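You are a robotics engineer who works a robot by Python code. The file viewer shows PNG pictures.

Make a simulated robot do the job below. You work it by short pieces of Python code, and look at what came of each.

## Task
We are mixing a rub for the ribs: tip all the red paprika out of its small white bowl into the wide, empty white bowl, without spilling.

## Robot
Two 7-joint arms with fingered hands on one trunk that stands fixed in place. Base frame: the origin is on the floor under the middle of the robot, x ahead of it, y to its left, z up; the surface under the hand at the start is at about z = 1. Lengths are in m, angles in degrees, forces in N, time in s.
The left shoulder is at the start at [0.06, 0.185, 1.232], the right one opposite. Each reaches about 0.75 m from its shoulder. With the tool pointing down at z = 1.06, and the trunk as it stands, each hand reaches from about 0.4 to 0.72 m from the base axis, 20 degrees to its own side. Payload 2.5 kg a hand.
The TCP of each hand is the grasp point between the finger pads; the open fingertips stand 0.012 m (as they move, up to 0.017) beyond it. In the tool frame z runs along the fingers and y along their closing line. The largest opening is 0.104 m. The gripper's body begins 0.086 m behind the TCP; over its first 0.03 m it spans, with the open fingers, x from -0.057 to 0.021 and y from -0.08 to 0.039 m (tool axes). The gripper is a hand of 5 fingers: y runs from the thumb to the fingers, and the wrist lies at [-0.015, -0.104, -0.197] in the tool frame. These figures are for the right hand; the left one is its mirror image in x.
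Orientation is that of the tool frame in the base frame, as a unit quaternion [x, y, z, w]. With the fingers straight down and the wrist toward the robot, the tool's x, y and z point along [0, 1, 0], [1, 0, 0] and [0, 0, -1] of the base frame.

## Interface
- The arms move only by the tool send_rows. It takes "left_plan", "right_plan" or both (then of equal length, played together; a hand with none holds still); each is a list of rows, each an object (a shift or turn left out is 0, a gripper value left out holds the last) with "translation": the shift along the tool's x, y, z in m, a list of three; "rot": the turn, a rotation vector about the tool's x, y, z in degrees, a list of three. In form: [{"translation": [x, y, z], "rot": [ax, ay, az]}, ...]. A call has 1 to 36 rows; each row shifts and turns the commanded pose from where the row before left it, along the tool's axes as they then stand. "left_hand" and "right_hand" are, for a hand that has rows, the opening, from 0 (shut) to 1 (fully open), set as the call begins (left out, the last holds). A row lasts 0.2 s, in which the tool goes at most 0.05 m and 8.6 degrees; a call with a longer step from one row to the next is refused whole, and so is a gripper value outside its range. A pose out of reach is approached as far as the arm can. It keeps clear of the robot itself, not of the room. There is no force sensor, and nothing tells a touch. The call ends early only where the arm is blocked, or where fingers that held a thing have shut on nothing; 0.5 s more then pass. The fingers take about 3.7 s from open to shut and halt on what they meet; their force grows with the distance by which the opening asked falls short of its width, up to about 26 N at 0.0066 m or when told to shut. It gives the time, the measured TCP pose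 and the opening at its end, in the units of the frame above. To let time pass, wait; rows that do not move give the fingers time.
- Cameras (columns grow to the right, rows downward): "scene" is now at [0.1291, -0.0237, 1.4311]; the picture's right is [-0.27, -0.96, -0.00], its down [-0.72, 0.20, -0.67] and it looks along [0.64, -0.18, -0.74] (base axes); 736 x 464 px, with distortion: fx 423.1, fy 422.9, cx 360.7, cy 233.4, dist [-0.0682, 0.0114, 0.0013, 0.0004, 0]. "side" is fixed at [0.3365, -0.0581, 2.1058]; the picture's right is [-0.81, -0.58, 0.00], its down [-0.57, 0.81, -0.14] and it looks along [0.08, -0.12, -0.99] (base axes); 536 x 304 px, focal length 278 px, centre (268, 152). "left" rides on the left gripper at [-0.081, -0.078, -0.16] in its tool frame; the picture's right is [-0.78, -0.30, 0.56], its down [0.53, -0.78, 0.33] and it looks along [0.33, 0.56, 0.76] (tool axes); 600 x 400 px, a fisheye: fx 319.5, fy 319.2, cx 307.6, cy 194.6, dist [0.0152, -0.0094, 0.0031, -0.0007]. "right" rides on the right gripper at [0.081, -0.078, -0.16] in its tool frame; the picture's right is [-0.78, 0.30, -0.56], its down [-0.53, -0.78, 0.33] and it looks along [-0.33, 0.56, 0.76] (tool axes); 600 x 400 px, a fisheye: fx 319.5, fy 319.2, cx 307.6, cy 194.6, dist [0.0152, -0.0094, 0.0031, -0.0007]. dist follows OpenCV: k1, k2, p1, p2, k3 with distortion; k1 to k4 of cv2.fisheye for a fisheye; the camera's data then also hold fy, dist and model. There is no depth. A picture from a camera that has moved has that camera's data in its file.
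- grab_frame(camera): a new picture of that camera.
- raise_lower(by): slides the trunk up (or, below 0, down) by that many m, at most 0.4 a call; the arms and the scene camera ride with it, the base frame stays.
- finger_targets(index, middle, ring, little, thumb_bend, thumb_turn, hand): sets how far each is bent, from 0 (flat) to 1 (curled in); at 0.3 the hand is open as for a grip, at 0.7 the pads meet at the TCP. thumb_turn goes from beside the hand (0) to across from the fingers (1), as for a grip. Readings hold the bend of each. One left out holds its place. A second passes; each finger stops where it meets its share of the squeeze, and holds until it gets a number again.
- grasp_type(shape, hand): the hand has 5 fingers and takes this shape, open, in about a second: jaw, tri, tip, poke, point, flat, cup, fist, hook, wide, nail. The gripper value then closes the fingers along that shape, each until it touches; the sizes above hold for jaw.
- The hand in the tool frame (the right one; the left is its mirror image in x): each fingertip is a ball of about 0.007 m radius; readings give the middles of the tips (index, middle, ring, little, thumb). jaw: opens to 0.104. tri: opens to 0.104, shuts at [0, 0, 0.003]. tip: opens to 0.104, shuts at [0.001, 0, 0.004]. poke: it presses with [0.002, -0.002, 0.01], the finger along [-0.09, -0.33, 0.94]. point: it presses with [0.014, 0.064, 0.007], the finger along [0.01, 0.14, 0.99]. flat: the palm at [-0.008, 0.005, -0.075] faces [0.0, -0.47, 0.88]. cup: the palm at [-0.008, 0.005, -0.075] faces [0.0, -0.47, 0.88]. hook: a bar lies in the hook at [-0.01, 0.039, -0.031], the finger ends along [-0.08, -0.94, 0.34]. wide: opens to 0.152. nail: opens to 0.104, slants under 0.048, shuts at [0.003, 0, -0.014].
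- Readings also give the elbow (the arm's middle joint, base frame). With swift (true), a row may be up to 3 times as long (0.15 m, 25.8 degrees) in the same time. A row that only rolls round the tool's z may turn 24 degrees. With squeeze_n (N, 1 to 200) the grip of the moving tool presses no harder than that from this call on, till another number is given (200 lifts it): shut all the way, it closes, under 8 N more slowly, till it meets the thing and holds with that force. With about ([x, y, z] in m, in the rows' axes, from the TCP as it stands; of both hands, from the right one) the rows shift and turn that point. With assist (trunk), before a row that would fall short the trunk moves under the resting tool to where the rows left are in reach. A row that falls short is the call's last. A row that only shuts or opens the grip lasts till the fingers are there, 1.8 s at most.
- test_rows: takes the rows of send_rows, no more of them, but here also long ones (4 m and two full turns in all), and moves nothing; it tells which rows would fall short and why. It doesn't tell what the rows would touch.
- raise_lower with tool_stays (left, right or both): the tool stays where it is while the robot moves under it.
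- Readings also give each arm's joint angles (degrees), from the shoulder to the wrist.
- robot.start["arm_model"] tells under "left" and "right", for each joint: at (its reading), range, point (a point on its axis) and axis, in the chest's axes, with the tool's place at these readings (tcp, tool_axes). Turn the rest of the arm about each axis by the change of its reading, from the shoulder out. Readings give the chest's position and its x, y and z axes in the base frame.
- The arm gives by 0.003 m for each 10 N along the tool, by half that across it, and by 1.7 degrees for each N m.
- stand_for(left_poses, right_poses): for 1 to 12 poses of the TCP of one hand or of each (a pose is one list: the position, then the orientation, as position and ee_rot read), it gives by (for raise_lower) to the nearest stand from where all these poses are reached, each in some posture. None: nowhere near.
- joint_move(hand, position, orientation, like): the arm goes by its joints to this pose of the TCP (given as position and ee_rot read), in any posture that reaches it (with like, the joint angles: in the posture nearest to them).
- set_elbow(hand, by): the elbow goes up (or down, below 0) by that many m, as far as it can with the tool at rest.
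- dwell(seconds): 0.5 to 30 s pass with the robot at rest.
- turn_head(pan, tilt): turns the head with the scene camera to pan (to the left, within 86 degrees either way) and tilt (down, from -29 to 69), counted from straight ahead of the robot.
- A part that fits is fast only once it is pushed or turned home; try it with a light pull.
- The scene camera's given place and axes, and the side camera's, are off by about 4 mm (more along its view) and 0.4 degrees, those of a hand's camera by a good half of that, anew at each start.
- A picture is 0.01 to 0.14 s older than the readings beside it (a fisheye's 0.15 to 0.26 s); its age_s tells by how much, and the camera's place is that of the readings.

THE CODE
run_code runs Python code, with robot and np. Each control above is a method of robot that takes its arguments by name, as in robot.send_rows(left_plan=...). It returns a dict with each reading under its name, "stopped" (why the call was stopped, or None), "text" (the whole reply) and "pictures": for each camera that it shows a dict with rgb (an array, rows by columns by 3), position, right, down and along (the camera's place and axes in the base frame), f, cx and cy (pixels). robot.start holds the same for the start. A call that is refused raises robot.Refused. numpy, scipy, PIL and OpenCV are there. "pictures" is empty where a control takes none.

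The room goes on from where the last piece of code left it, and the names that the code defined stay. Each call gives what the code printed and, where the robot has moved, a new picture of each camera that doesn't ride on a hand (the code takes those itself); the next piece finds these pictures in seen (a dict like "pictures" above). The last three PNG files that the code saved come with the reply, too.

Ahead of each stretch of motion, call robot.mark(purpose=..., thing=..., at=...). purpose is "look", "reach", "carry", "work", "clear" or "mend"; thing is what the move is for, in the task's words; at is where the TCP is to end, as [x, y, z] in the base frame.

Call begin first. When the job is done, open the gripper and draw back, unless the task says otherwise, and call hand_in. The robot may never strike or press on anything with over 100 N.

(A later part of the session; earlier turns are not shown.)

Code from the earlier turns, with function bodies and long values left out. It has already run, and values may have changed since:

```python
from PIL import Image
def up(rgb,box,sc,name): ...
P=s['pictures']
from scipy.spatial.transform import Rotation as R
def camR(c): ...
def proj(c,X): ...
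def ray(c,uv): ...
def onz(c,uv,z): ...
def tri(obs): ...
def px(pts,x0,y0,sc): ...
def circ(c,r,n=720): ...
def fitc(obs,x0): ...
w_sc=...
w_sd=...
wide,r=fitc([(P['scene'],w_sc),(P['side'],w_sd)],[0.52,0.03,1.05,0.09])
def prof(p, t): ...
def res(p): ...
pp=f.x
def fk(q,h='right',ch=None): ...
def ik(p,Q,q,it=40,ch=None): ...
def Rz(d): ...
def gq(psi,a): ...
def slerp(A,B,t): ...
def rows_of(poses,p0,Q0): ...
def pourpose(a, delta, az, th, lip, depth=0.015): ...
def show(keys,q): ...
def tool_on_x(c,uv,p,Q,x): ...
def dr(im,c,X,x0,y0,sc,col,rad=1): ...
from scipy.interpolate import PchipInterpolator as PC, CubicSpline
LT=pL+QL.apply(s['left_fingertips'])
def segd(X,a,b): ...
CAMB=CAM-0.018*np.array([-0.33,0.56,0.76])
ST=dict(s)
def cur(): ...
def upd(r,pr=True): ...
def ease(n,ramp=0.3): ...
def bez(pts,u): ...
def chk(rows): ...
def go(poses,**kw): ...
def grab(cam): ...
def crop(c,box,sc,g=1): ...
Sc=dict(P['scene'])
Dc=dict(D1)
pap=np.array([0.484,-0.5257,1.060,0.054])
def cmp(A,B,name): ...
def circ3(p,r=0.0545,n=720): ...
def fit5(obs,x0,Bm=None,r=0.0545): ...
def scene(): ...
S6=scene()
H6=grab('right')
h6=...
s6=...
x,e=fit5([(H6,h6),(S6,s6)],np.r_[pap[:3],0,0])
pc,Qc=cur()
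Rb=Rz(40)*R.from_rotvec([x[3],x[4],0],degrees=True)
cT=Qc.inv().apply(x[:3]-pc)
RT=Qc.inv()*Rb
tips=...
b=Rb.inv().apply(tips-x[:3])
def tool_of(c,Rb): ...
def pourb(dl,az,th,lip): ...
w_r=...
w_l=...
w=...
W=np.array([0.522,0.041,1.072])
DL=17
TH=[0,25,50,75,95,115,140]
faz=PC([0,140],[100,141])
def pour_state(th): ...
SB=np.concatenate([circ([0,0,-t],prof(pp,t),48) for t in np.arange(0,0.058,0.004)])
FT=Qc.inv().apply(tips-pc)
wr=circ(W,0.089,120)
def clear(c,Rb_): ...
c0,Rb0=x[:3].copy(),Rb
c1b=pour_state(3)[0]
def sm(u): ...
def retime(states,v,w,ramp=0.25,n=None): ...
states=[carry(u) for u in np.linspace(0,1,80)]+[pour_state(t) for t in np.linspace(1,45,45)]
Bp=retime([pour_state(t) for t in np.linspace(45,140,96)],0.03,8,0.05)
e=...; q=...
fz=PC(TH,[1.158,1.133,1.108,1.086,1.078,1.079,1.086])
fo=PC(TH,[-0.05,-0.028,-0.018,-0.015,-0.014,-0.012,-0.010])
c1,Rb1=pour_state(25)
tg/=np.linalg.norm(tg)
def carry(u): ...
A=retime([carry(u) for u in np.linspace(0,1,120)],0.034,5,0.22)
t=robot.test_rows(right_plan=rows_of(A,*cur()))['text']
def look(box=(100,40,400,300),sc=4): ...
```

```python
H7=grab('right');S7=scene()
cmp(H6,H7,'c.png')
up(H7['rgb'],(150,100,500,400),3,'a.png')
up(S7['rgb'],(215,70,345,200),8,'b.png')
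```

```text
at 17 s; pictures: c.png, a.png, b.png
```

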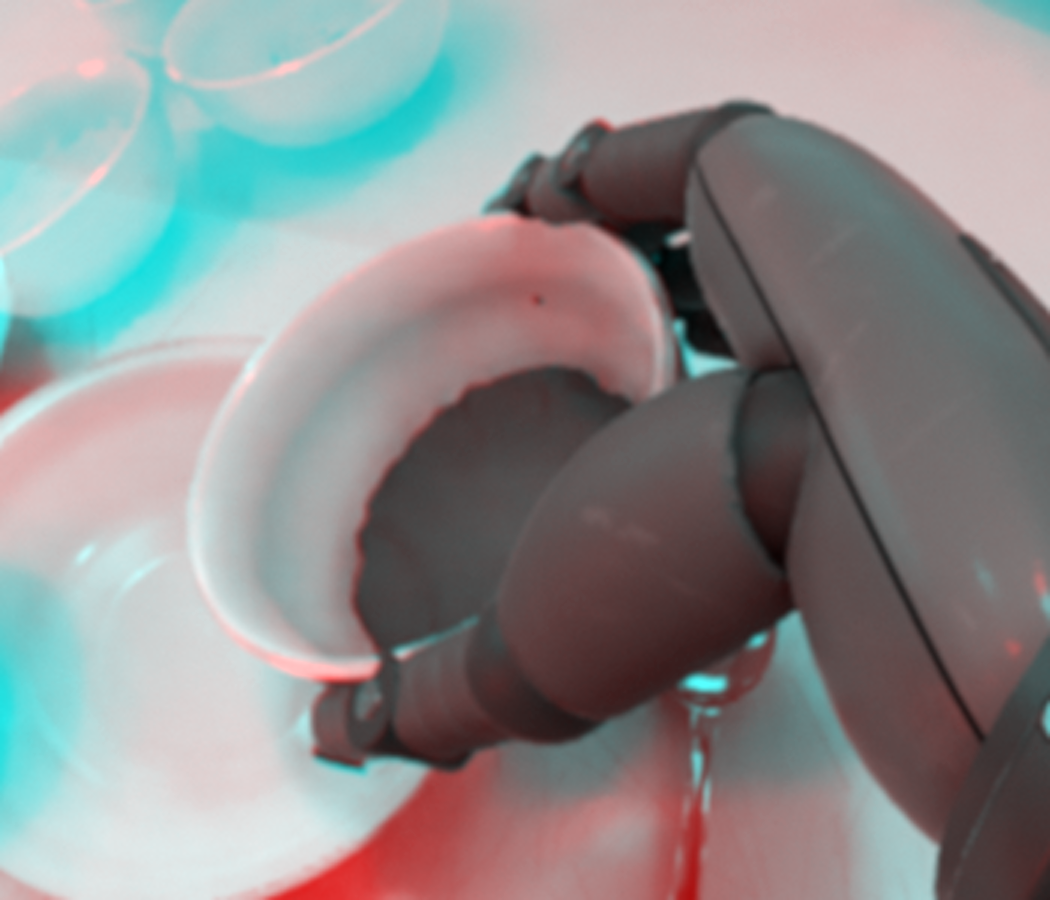

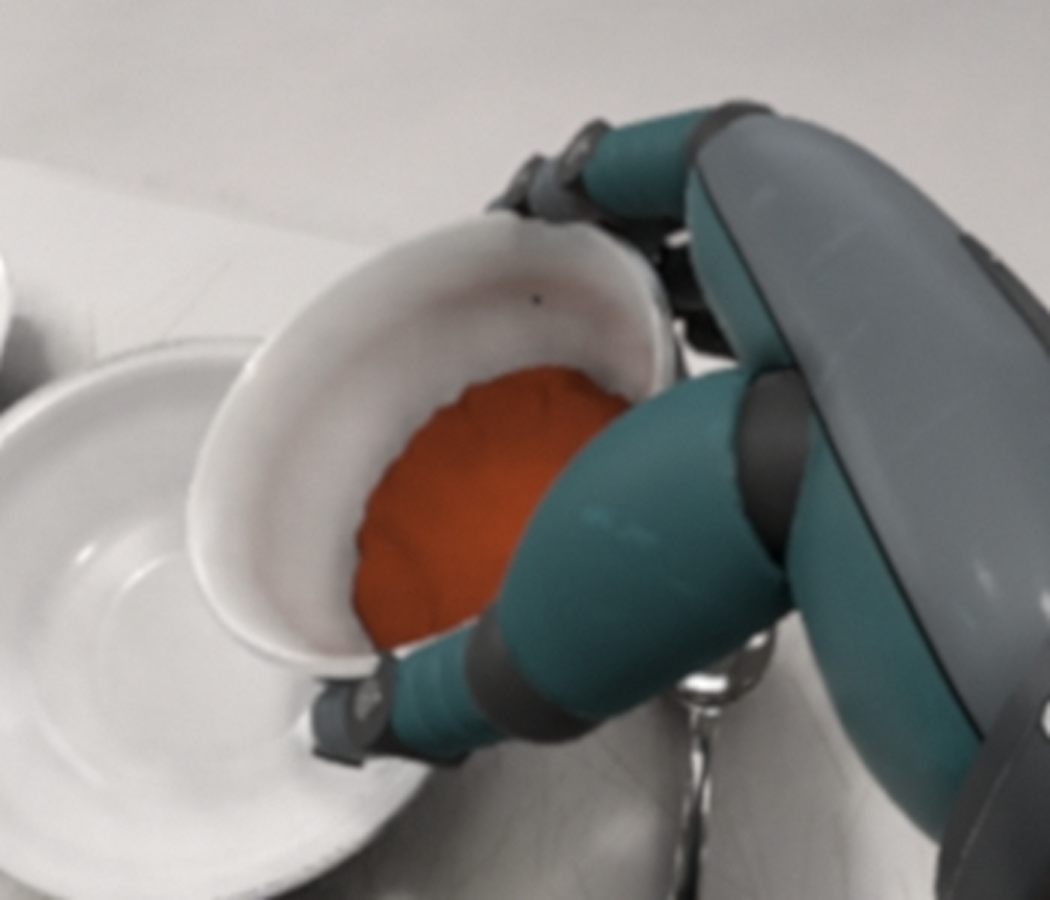

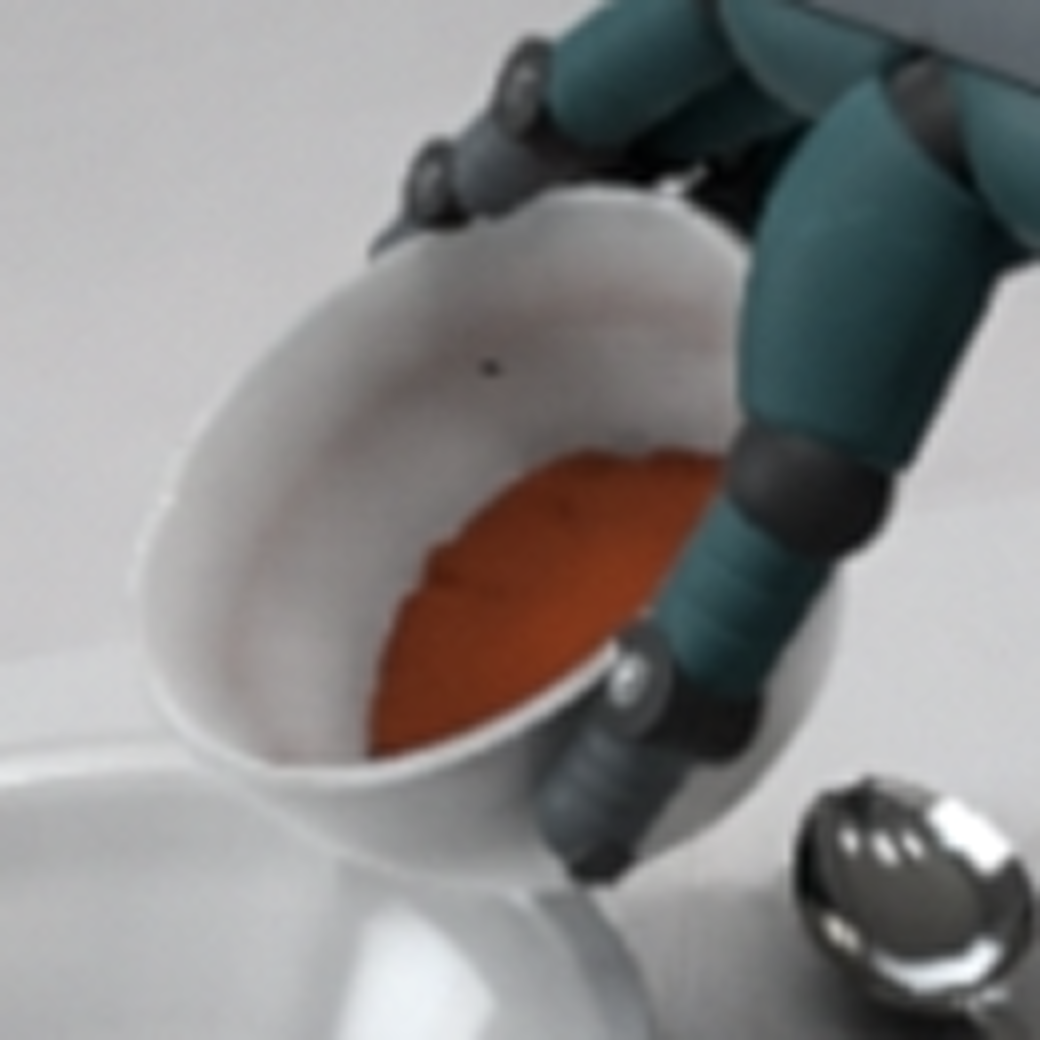

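```python
h7=px([(186,525),(203,440),(243,365),(320,290),(410,238),(500,212),(590,226),(643,265),(666,330),(665,385),(198,590),(233,638),(290,668),(350,676)],150,100,3)
s7=px([(128,610),(160,500),(225,390),(320,295),(400,246),(590,182),(680,196),(745,240),(148,695),(200,755),(290,788),(400,778),(510,730),(590,680)],215,70,8)
pc,Qc=cur(); Bm=Qc*RT
y_,e=fit5([(H7,h7),(S7,s7)],np.r_[pc+Qc.apply(cT),0,0],Bm=Bm,r=0.054);print(y_.round(4),(pc+Qc.apply(cT)).round(4),e.round(1))
assert np.linalg.norm(y_[:3]-pc-Qc.apply(cT))<0.008 and np.abs(y_[3:]).max()<7
cT0,RT0=cT.copy(),RT
cT=(Qc.inv().apply(y_[:3]-pc)+cT0)/2; RT=RT0*R.from_rotvec([y_[3]*0.7,y_[4]*0.7,0],degrees=True)
def blend(poses):
    # start from the pose as it stands, fade the offset out
    return poses
def pour_seg(t0,t1,w,ramp=0.2):
    pc,Qc=cur(); cc,Rc=pc+Qc.apply(cT),Qc*RT; a0,R0=pour_state(t0); st=[]
    for u in np.linspace(0,1,80):
        c,Rr=pour_state(t0+(t1-t0)*u); st.append((c+(cc-a0)*(1-u),R.from_rotvec((Rc*R0.inv()).as_rotvec()*(1-u))*Rr))
    return retime(st,0.03,w,ramp)
Bp=pour_seg(25,80,4.0)
cl=np.min([clear(p+Q.apply(cT),Q*RT) for p,Q in Bp],0);print(cl.round(3))
t=robot.test_rows(right_plan=rows_of(Bp,*cur()))['text'];assert 'every row is in reach' in t and cl.min()>0.012
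robot.mark(purpose='work',thing='red paprika into the wide white bowl',at=[float(v) for v in Bp[-1][0].round(3)])
r=go(Bp)
H8,S8,L8=look()
```

```text
[ 0.5449 -0.034   1.1589  1.7342  0.158 ] [ 0.5449 -0.0321  1.1557] [-0.3 -1.4 -2.5 -1.6 -0.8 -1.1  0.3  0.3  1.5  1.6  0.5  0.9  0.7 -0.1
  3.   3.2  2.4  1.8  1.9  0.3 -0.1 -0.7  3.3  2.1  0.3 -0.7 -0.8 -1.3]
[0.018 0.036 0.208 0.21 ]
max step 0.0034 3.76 18
{'t': 22.0, 'stopped': None, 'right_position': [0.5448, 0.005, 1.1351], 'right_ee_rot': [0.488, 0.851, 0.071, 0.179], 'right_grip_width': 0.0967, 'right_bend': [0.31, 0.34, 0.35, 0.36, 0.38, 0.97], 'right_fingertips': [[0.0063, 0.0584, 0.0018], [-0.0105, 0.0535, 0.0043], [-0.0258, 0.0533, 0.0005], [-0.0426, 0.0531, -0.017], [0.0013, -0.0554, 0.0027]], 'right_joint angles': [104.6, 27.2, -95.4, 102.7, 51.4, -61.4, 54.1], 'right_elbow': [0.3045, -0.2914, 1.2947], 'chest position': [0.0048, -0.0007, 1.233]}
at 22 s; pictures: scene, side, a.png, b.png, c.png
```

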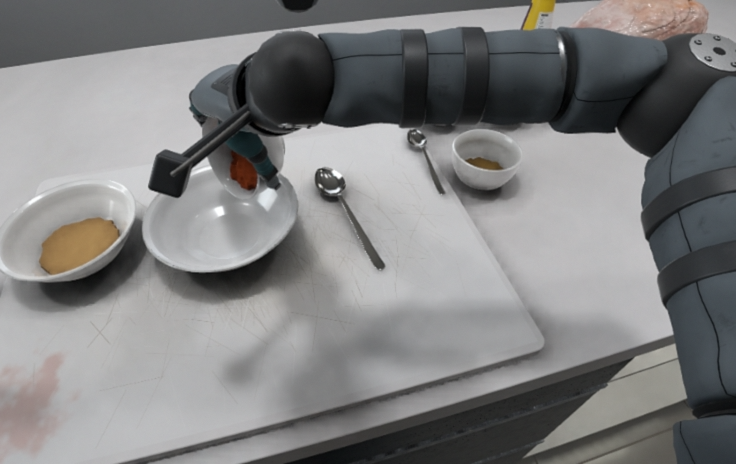

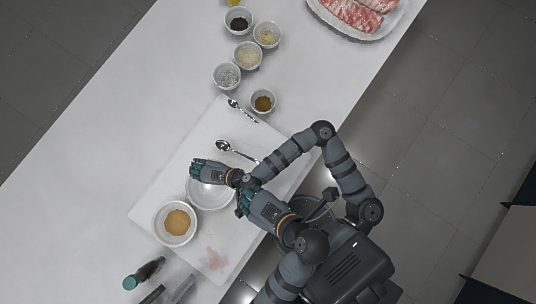

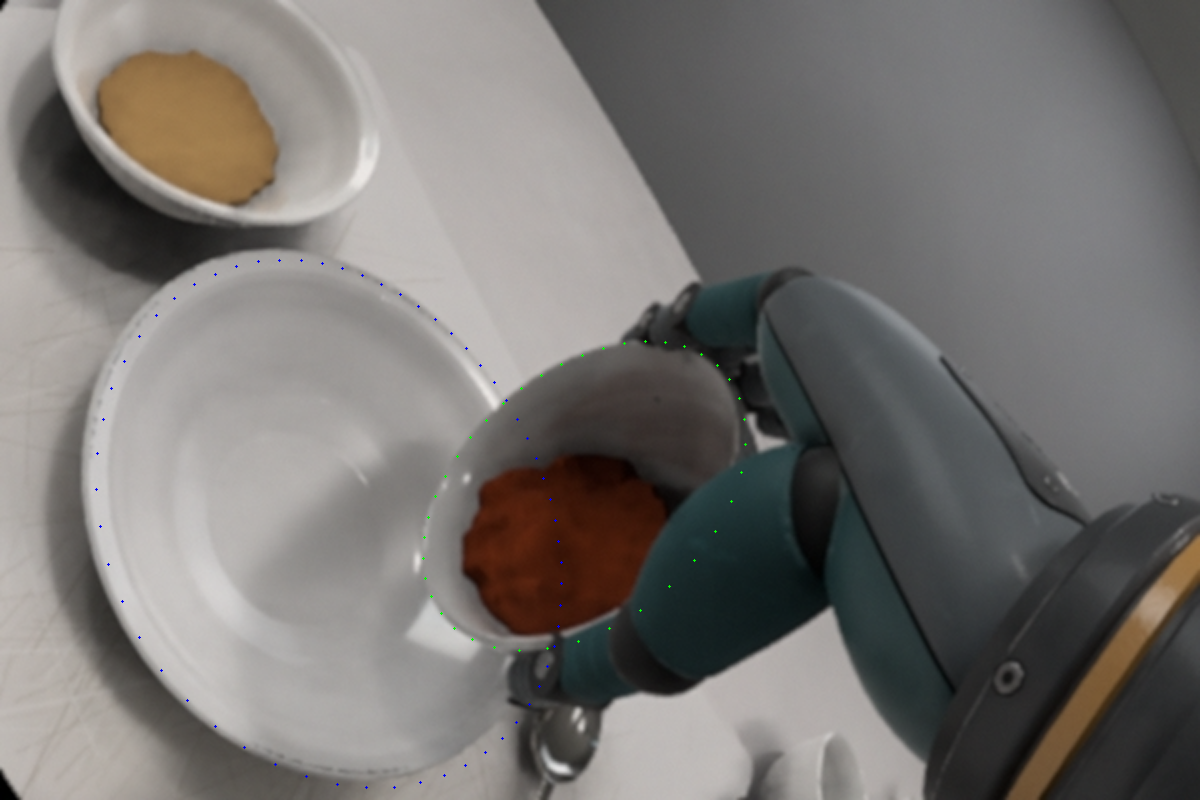

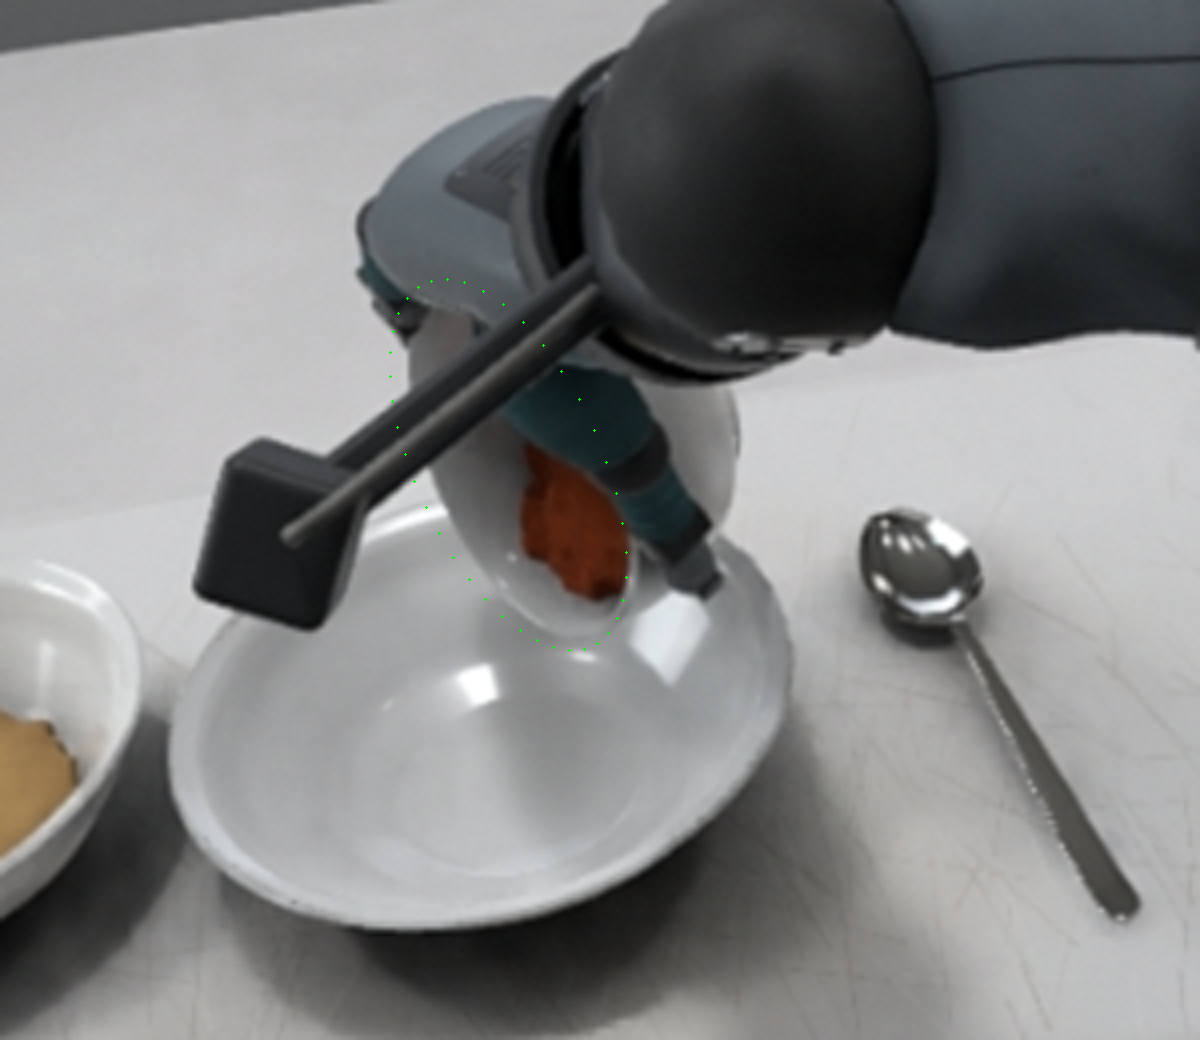

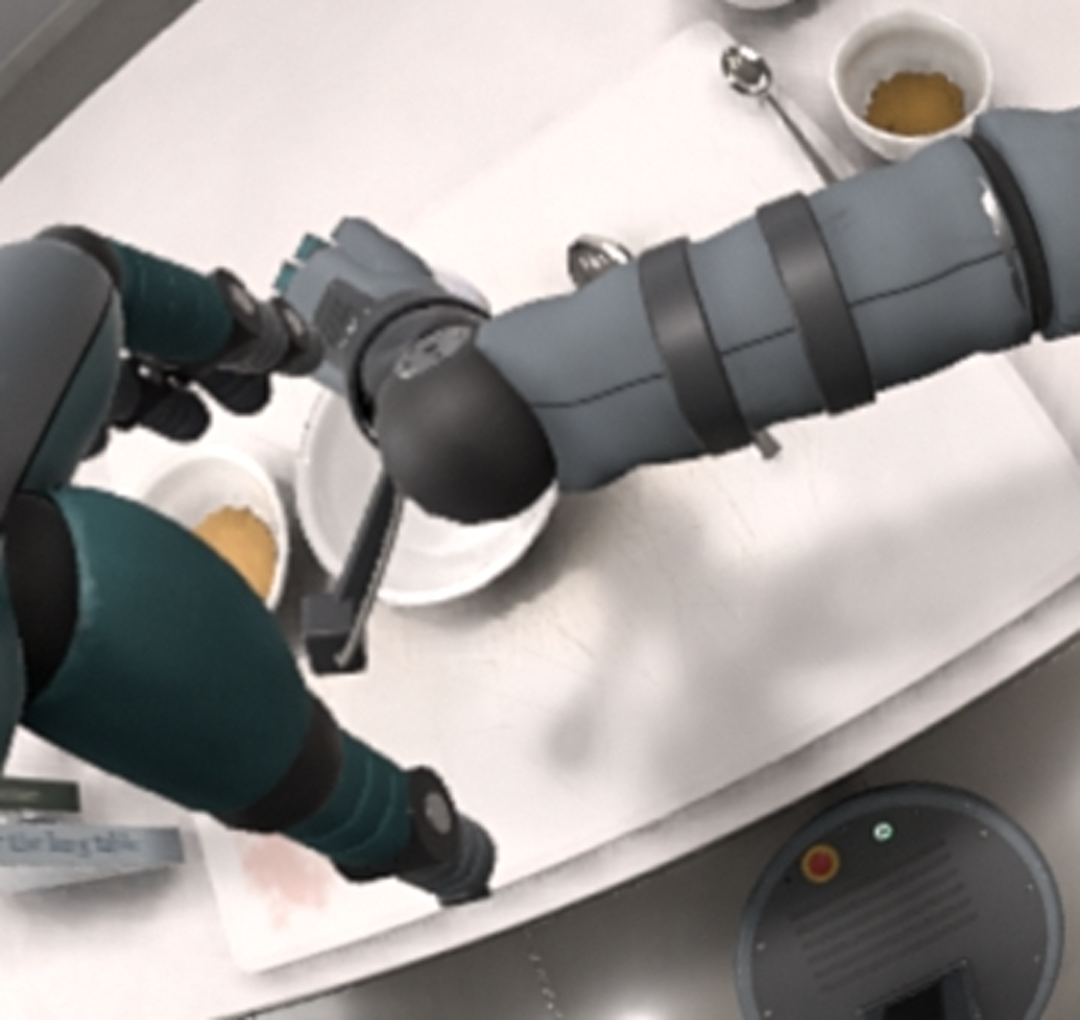

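```python
fz=PC(TH,[1.158,1.133,1.108,1.086,1.073,1.072,1.084])
Bp=pour_seg(80,127,2.0,0.15)
cl=np.min([clear(p+Q.apply(cT),Q*RT) for p,Q in Bp],0);print(cl.round(3))
t=robot.test_rows(right_plan=rows_of(Bp,*cur()))['text'];assert 'every row is in reach' in t and cl.min()>0.012
robot.mark(purpose='work',thing='red paprika into the wide white bowl',at=[float(v) for v in Bp[-1][0].round(3)])
r=go(Bp)
H9,S9,L9=look()
```

```text
[0.023 0.035 0.251 0.074]
max step 0.0022 1.96 28
{'t': 28.0, 'stopped': None, 'right_position': [0.5139, 0.0487, 1.1301], 'right_ee_rot': [0.275, 0.806, -0.048, 0.523], 'right_grip_width': 0.0967, 'right_bend': [0.31, 0.34, 0.35, 0.36, 0.38, 0.97], 'right_fingertips': [[0.0063, 0.0584, 0.0018], [-0.011, 0.054, 0.0052], [-0.0258, 0.0533, 0.0005], [-0.0426, 0.0531, -0.017], [0.0013, -0.0554, 0.0027]], 'right_joint angles': [109.5, 8.6, -112.8, 113.6, 21.5, -80.6, 50.6], 'right_elbow': [0.3153, -0.2047, 1.3109], 'chest position': [0.0042, -0.0003, 1.2338]}
at 28 s; pictures: scene, side, a.png, b.png, c.png
```

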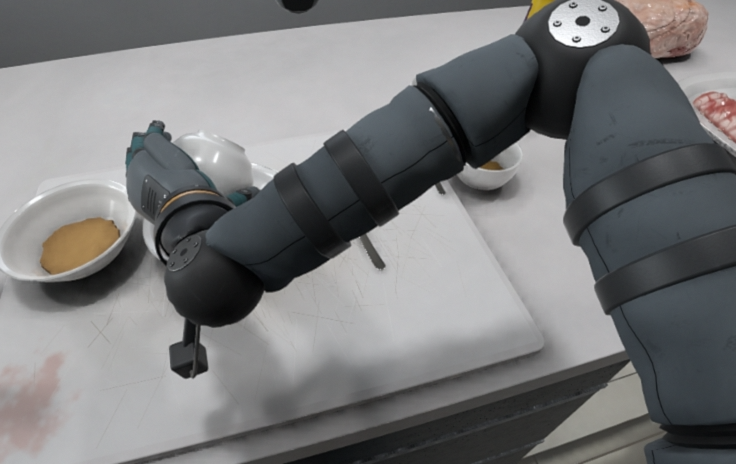

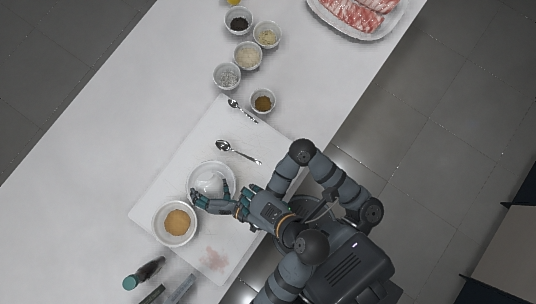

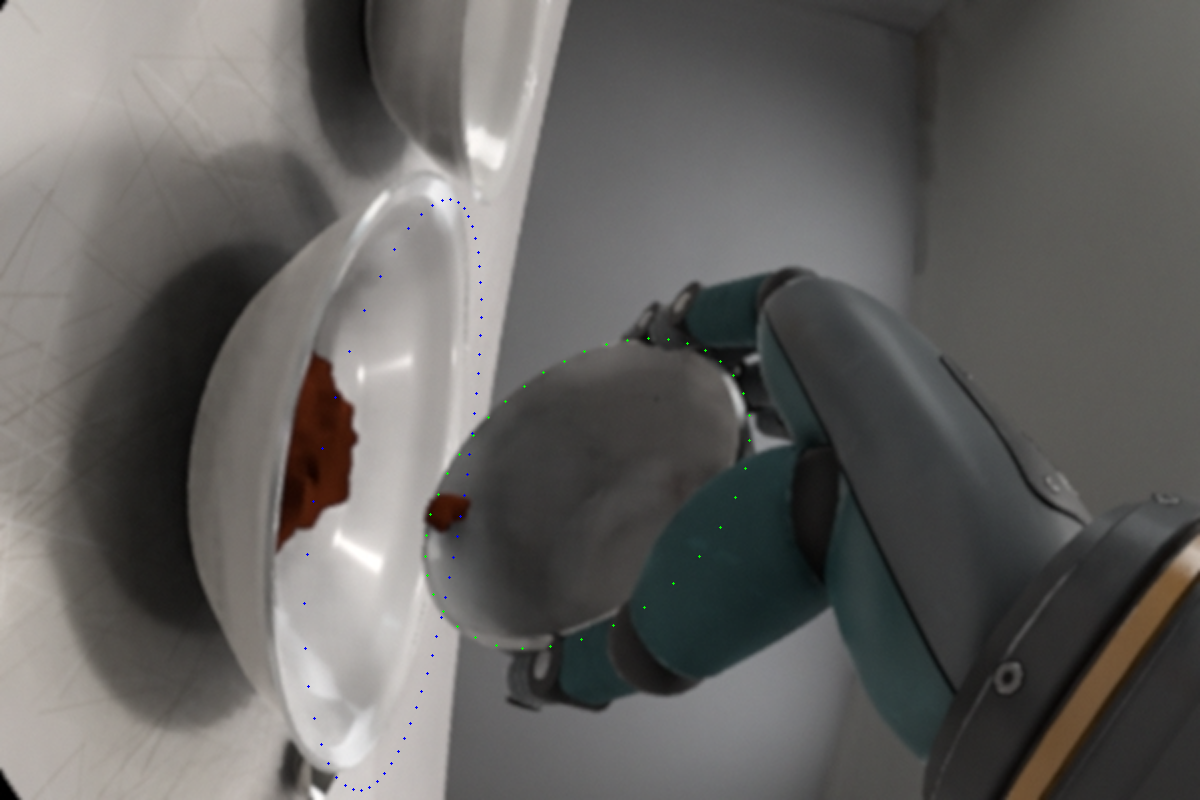

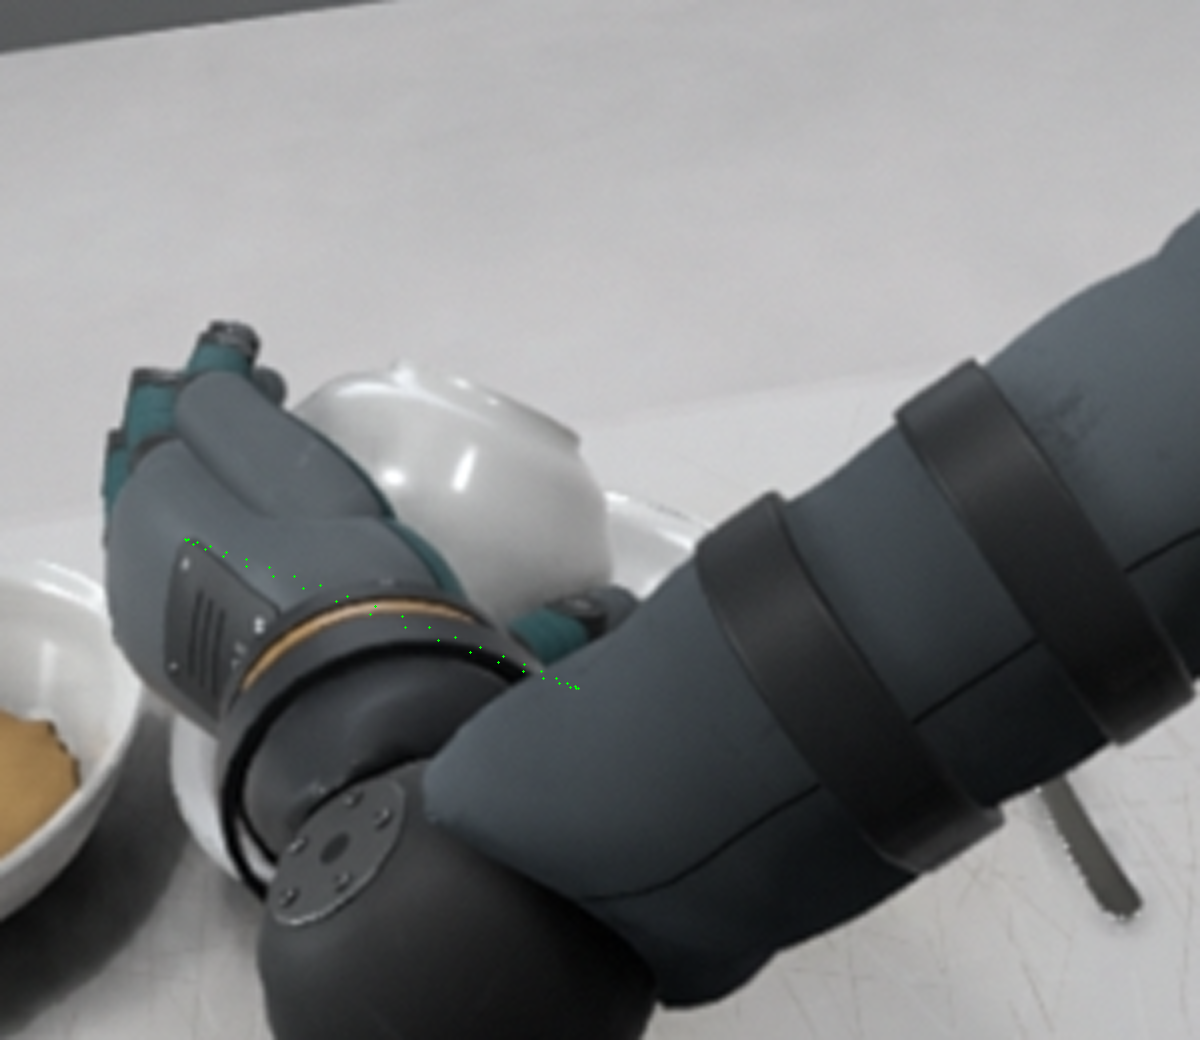

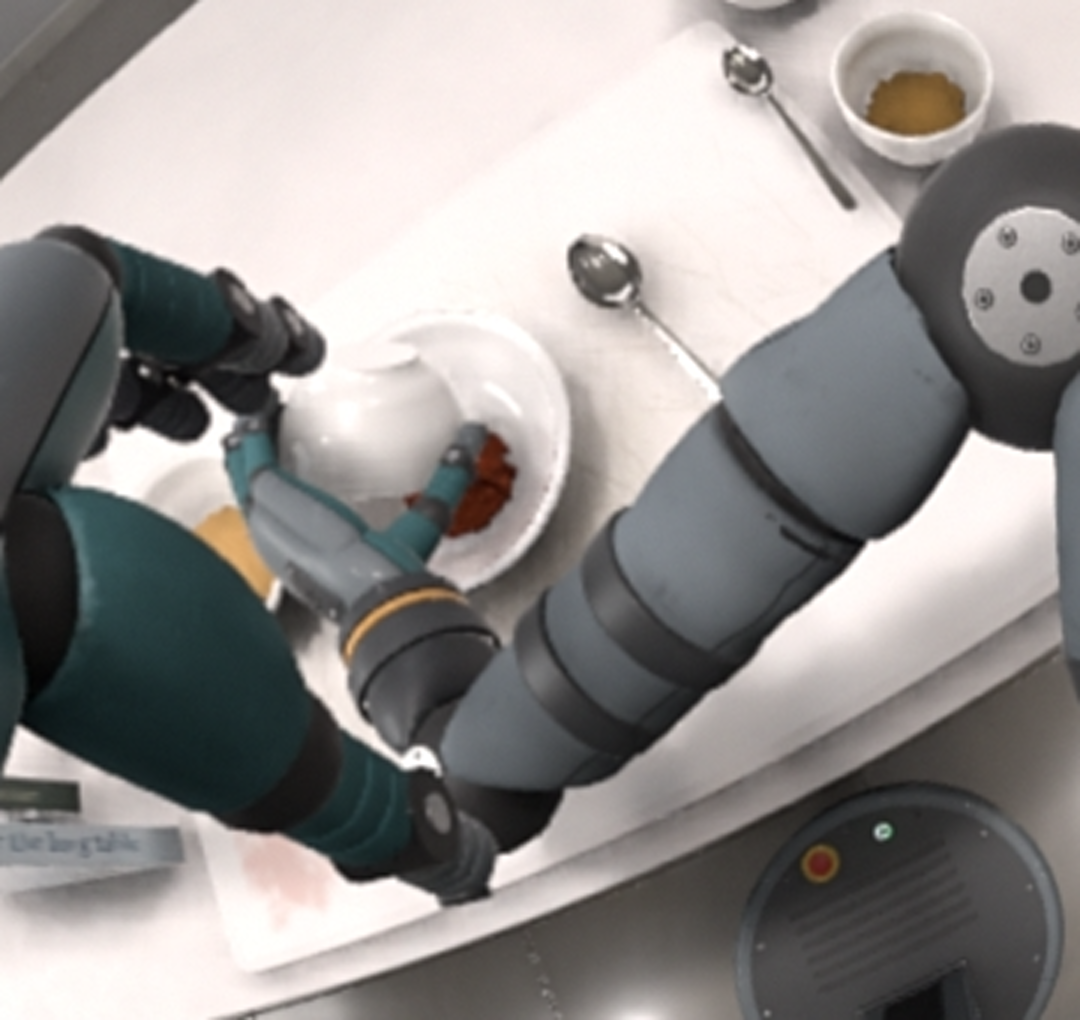

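```python
def red(rgb):
    a=rgb.astype(float); return (a[...,0]>1.7*a[...,1])&(a[...,0]>2*a[...,2])&(a[...,0]>35)
H=grab('right'); n=red(H['rgb'])[165:330,205:380].sum();print(n)
THN=127
if n>5:
    Bp=pour_seg(127,142,2.5,0.3);THN=142
    cl=np.min([clear(p+Q.apply(cT),Q*RT) for p,Q in Bp],0);print(cl.round(3))
    t=robot.test_rows(right_plan=rows_of(Bp,*cur()))['text'];assert 'every row is in reach' in t and cl.min()>0.02
    robot.mark(purpose='work',thing='red paprika into the wide white bowl',at=[float(v) for v in Bp[-1][0].round(3)])
    r=go(Bp)
H9,S9,L9=look()
Image.fromarray(crop(H9,(120,140,400,350),4,0.6)).save('b.png')
```

```text
213
[0.042 0.046 0.289 0.034]
max step 0.0022 2.49 8
{'t': 30.5, 'stopped': None, 'right_position': [0.5022, 0.054, 1.1337], 'right_ee_rot': [0.204, 0.751, -0.07, 0.624], 'right_grip_width': 0.0968, 'right_bend': [0.31, 0.34, 0.35, 0.36, 0.38, 0.97], 'right_fingertips': [[0.0063, 0.0584, 0.0018], [-0.011, 0.054, 0.0052], [-0.0258, 0.0533, 0.0005], [-0.0426, 0.0531, -0.017], [0.0013, -0.0554, 0.0027]], 'right_joint angles': [105.2, 5.9, -116.1, 116.3, 7.9, -88.7, 42.6], 'right_elbow': [0.3237, -0.1948, 1.2969], 'chest position': [0.0042, -0.0004, 1.2336]}
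at 30 s; pictures: scene, side, a.png, c.png, b.png
```

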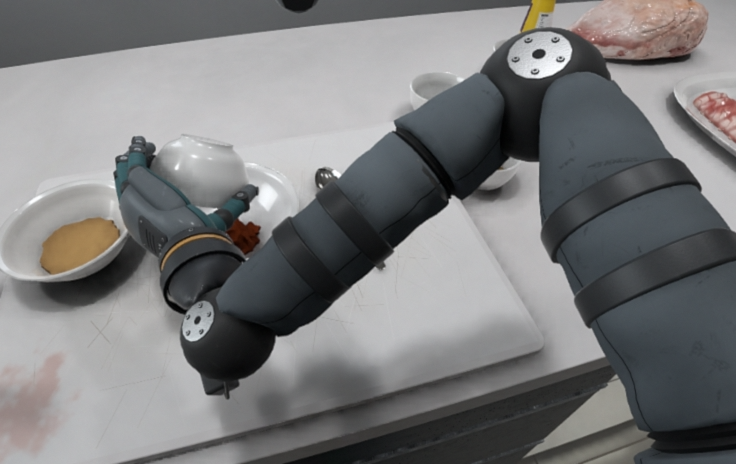

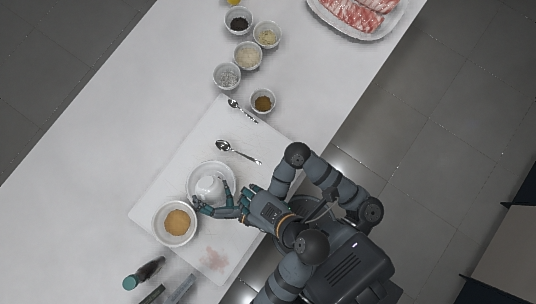

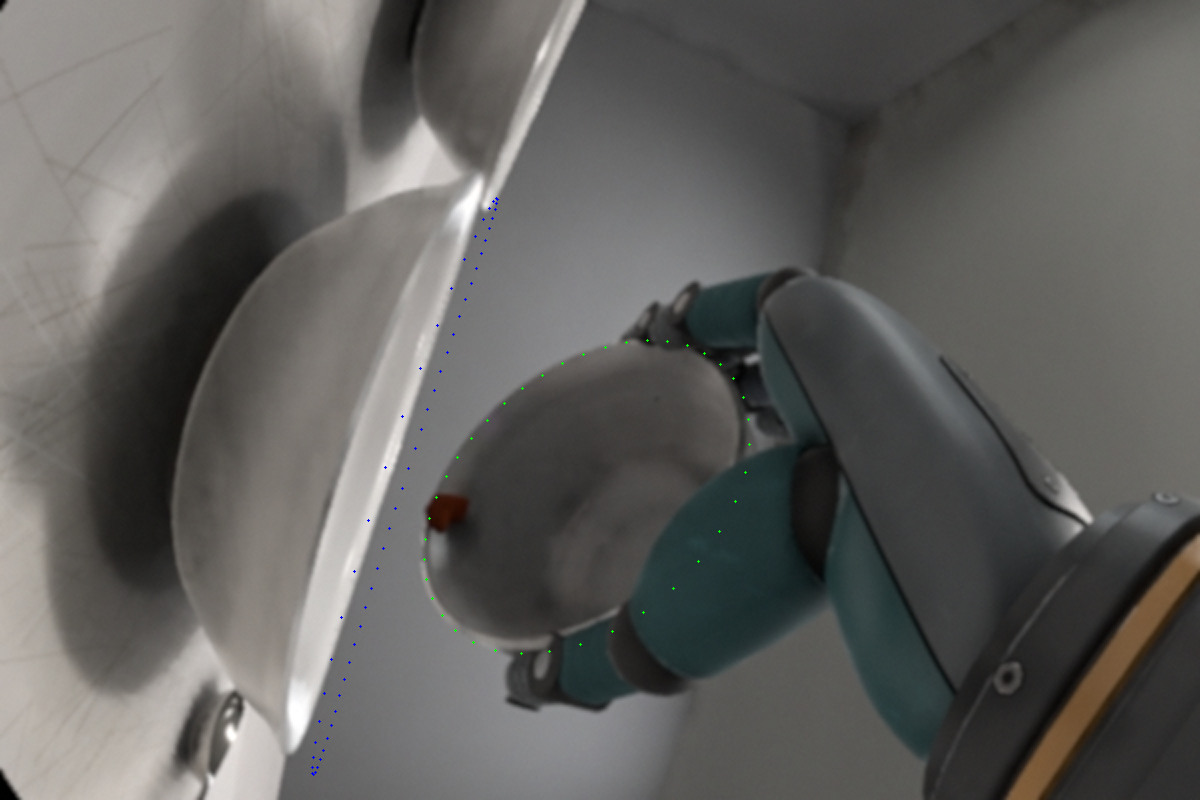

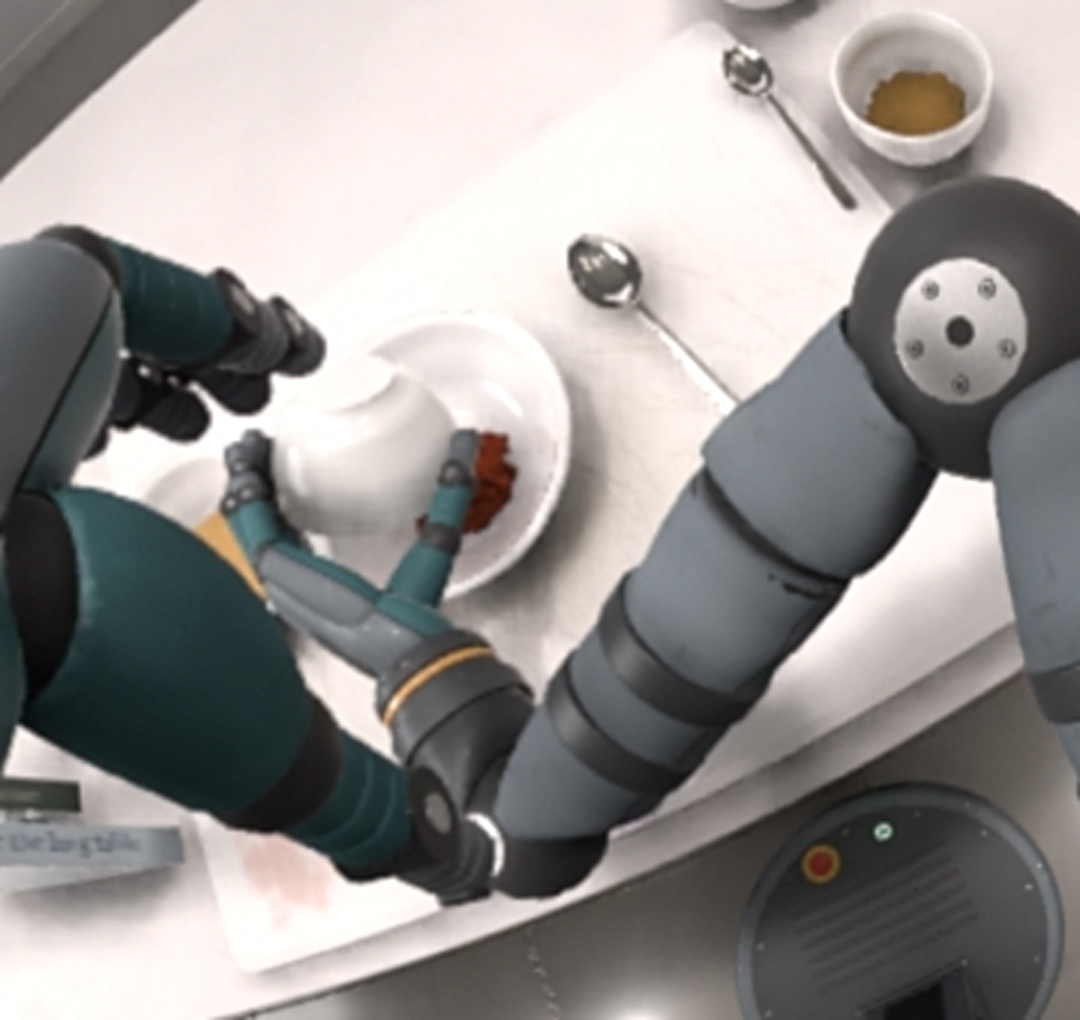

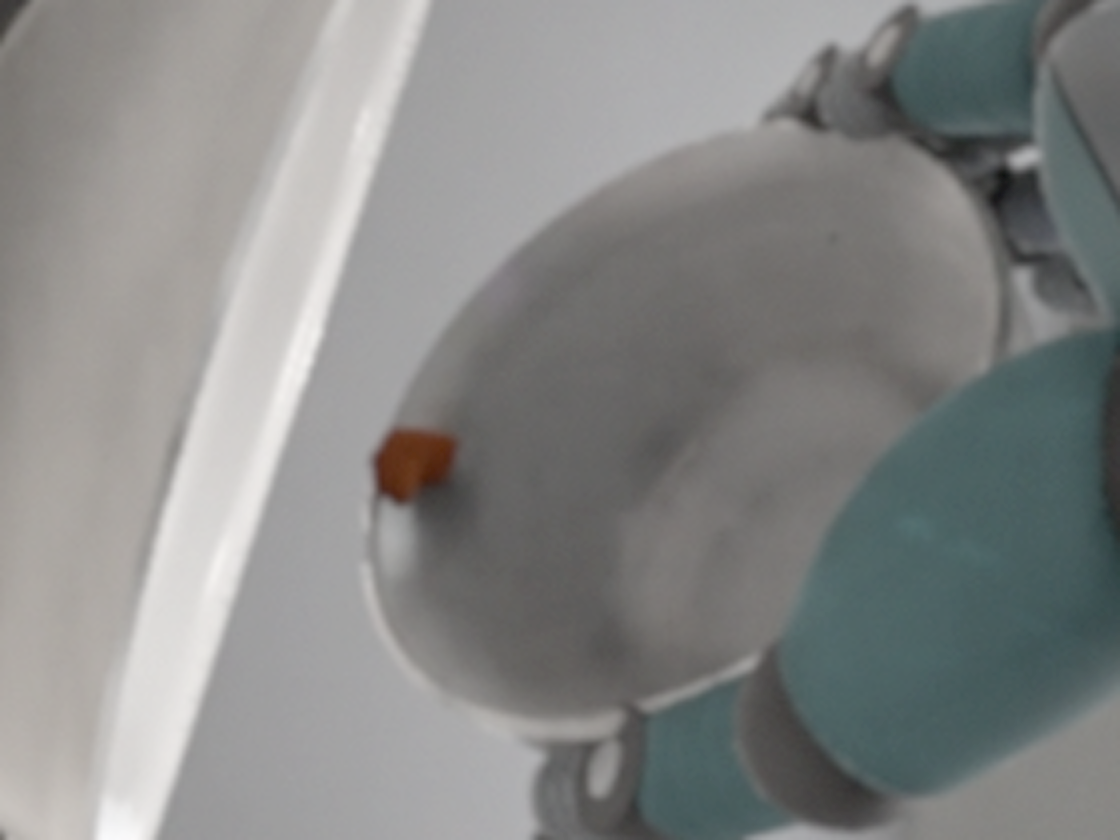

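```python
H=grab('right'); print(red(H['rgb'])[165:330,205:380].sum())
def pour_hi(th,dl,az,z,off=-0.012):
    d=np.array([np.cos(np.radians(az)),np.sin(np.radians(az))]); return pourb(dl,az,th,np.r_[W[:2]+off*d,z])
pc,Qc=cur(); print(pc+Qc.apply(cT)+(Qc*RT*Rz(DL)).apply([0.054,0,0]))
for th,dl,az,z in [(152,17,144,1.112),(155,5,135,1.112),(155,-5,128,1.11),(160,0,132,1.125),(165,0,132,1.14)]:
    st=pour_hi(th,dl,az,z); p,Q=tool_of(*st); q=np.array(ST['right_joint angles'])
    for u in np.linspace(0,1,6): q,e=ik(pc+(p-pc)*u,slerp(Qc,Q,u),q)
    print(th,dl,az,np.round(clear(*st),3),q.round(0),fk(q)[2][5].round(3),np.degrees((Q*Qc.inv()).magnitude()).round(1),robot.test_rows(right_plan=rows_of([(p,Q)],pc,Qc))['text'][:100].split('\n')[0])
Image.fromarray(crop(H,(195,225,265,290),14,0.6)).save('b.png')
```

```text
215
[0.52921568 0.03359124 1.08566473]
152 17 144 [0.061 0.07  0.301 0.027] [ 108.    4. -120.  117.    3.  -91.   40.] [0.277 0.024 1.167] 10.1 every row is in reach
155 5 135 [0.06  0.062 0.31  0.027] [ 105.  -11. -115.   99.   20. -104.   31.] [0.281 0.107 1.169] 22.0 every row is in reach
155 -5 128 [0.058 0.058 0.312 0.032] [ 100.  -21. -112.   77.   28. -109.   22.] [0.308 0.168 1.176] 36.5 every row is in reach
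160 0 132 [0.069 0.069 0.314 0.025] [ 104.  -18. -116.   89.   24. -108.   26.] [0.287 0.141 1.165] 31.2 every row is in reach
165 0 132 [0.079 0.08  0.317 0.022] [ 105.  -19. -118.   89.   23. -109.   24.] [0.286 0.143 1.159] 34.4 every row is in reach
at 30 s; pictures: scene, side, b.png
```

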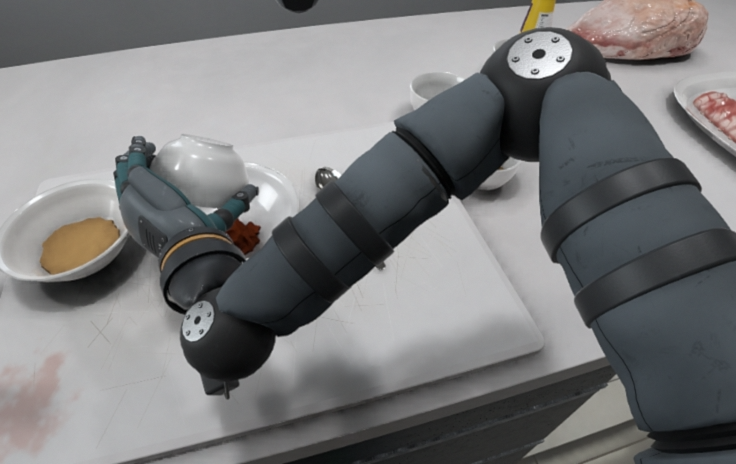

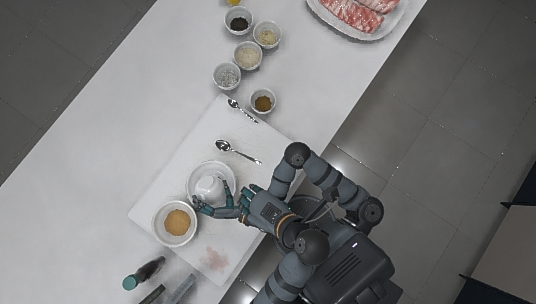

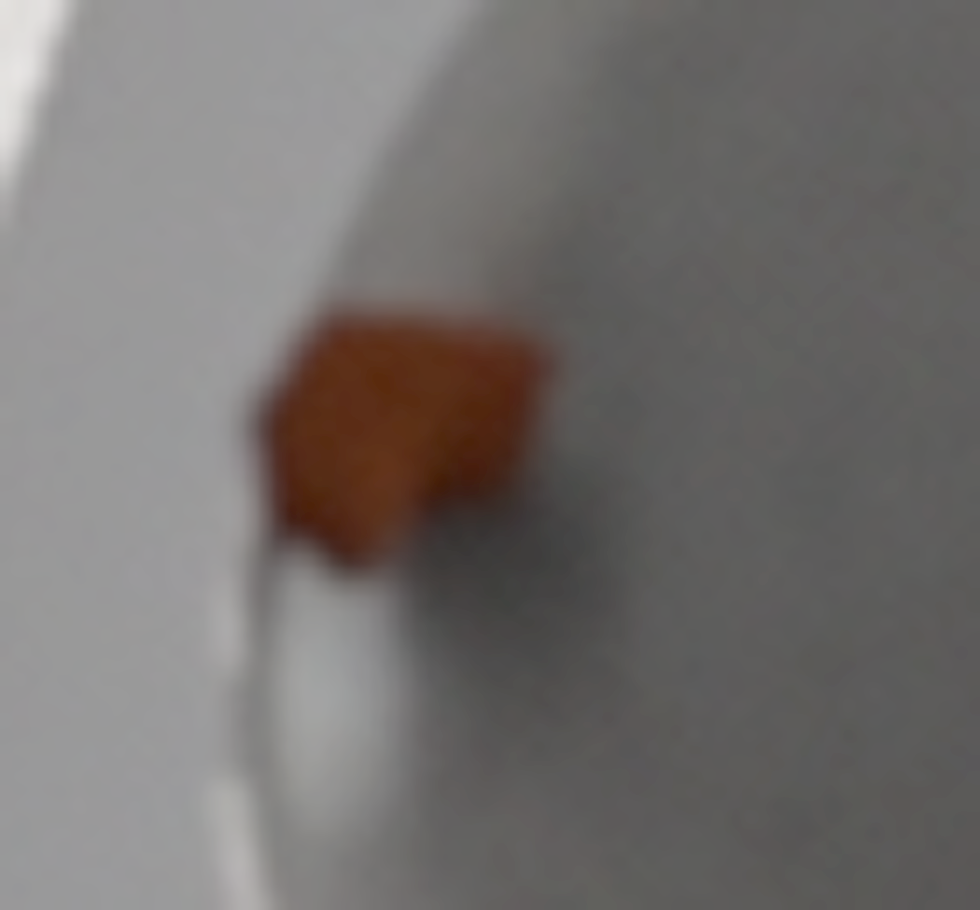

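```python
p,Q=tool_of(*pour_hi(152,17,143,1.113,-0.008)); pc,Qc=cur()
d=np.array([np.cos(np.radians(143)),np.sin(np.radians(143)),0])
ps=[(pc+(p-pc)*u,slerp(Qc,Q,u)) for u in ease(5,0.4)]+[(p+d*k,Q) for k in (0.013,-0.015,0.013,-0.015,0.013,0)]
t=robot.test_rows(right_plan=rows_of(ps,pc,Qc))['text'];assert 'every row is in reach' in t,t
robot.mark(purpose='work',thing='last of the red paprika into the wide white bowl',at=[float(v) for v in p.round(3)])
r=go(ps)
H10,S10,L10=look()
print(red(H10['rgb'])[165:330,205:380].sum())
Image.fromarray(crop(H10,(120,140,400,350),4,0.6)).save('b.png')
```

```text
max step 0.028 2.8 11
{'t': 33.1, 'stopped': None, 'right_position': [0.4962, 0.0603, 1.155], 'right_ee_rot': [0.167, 0.707, -0.087, 0.682], 'right_grip_width': 0.0968, 'right_bend': [0.31, 0.34, 0.35, 0.36, 0.38, 0.97], 'right_fingertips': [[0.0063, 0.0584, 0.0018], [-0.011, 0.054, 0.0052], [-0.0258, 0.0533, 0.0005], [-0.0426, 0.0531, -0.017], [0.0013, -0.0554, 0.0027]], 'right_joint angles': [101.8, 5.6, -113.8, 117.2, 0.4, -93.0, 31.9], 'right_elbow': [0.323, -0.1925, 1.2779], 'chest position': [0.0041, -0.0005, 1.2319]}
0
at 33 s; pictures: scene, side, a.png, c.png, b.png
```

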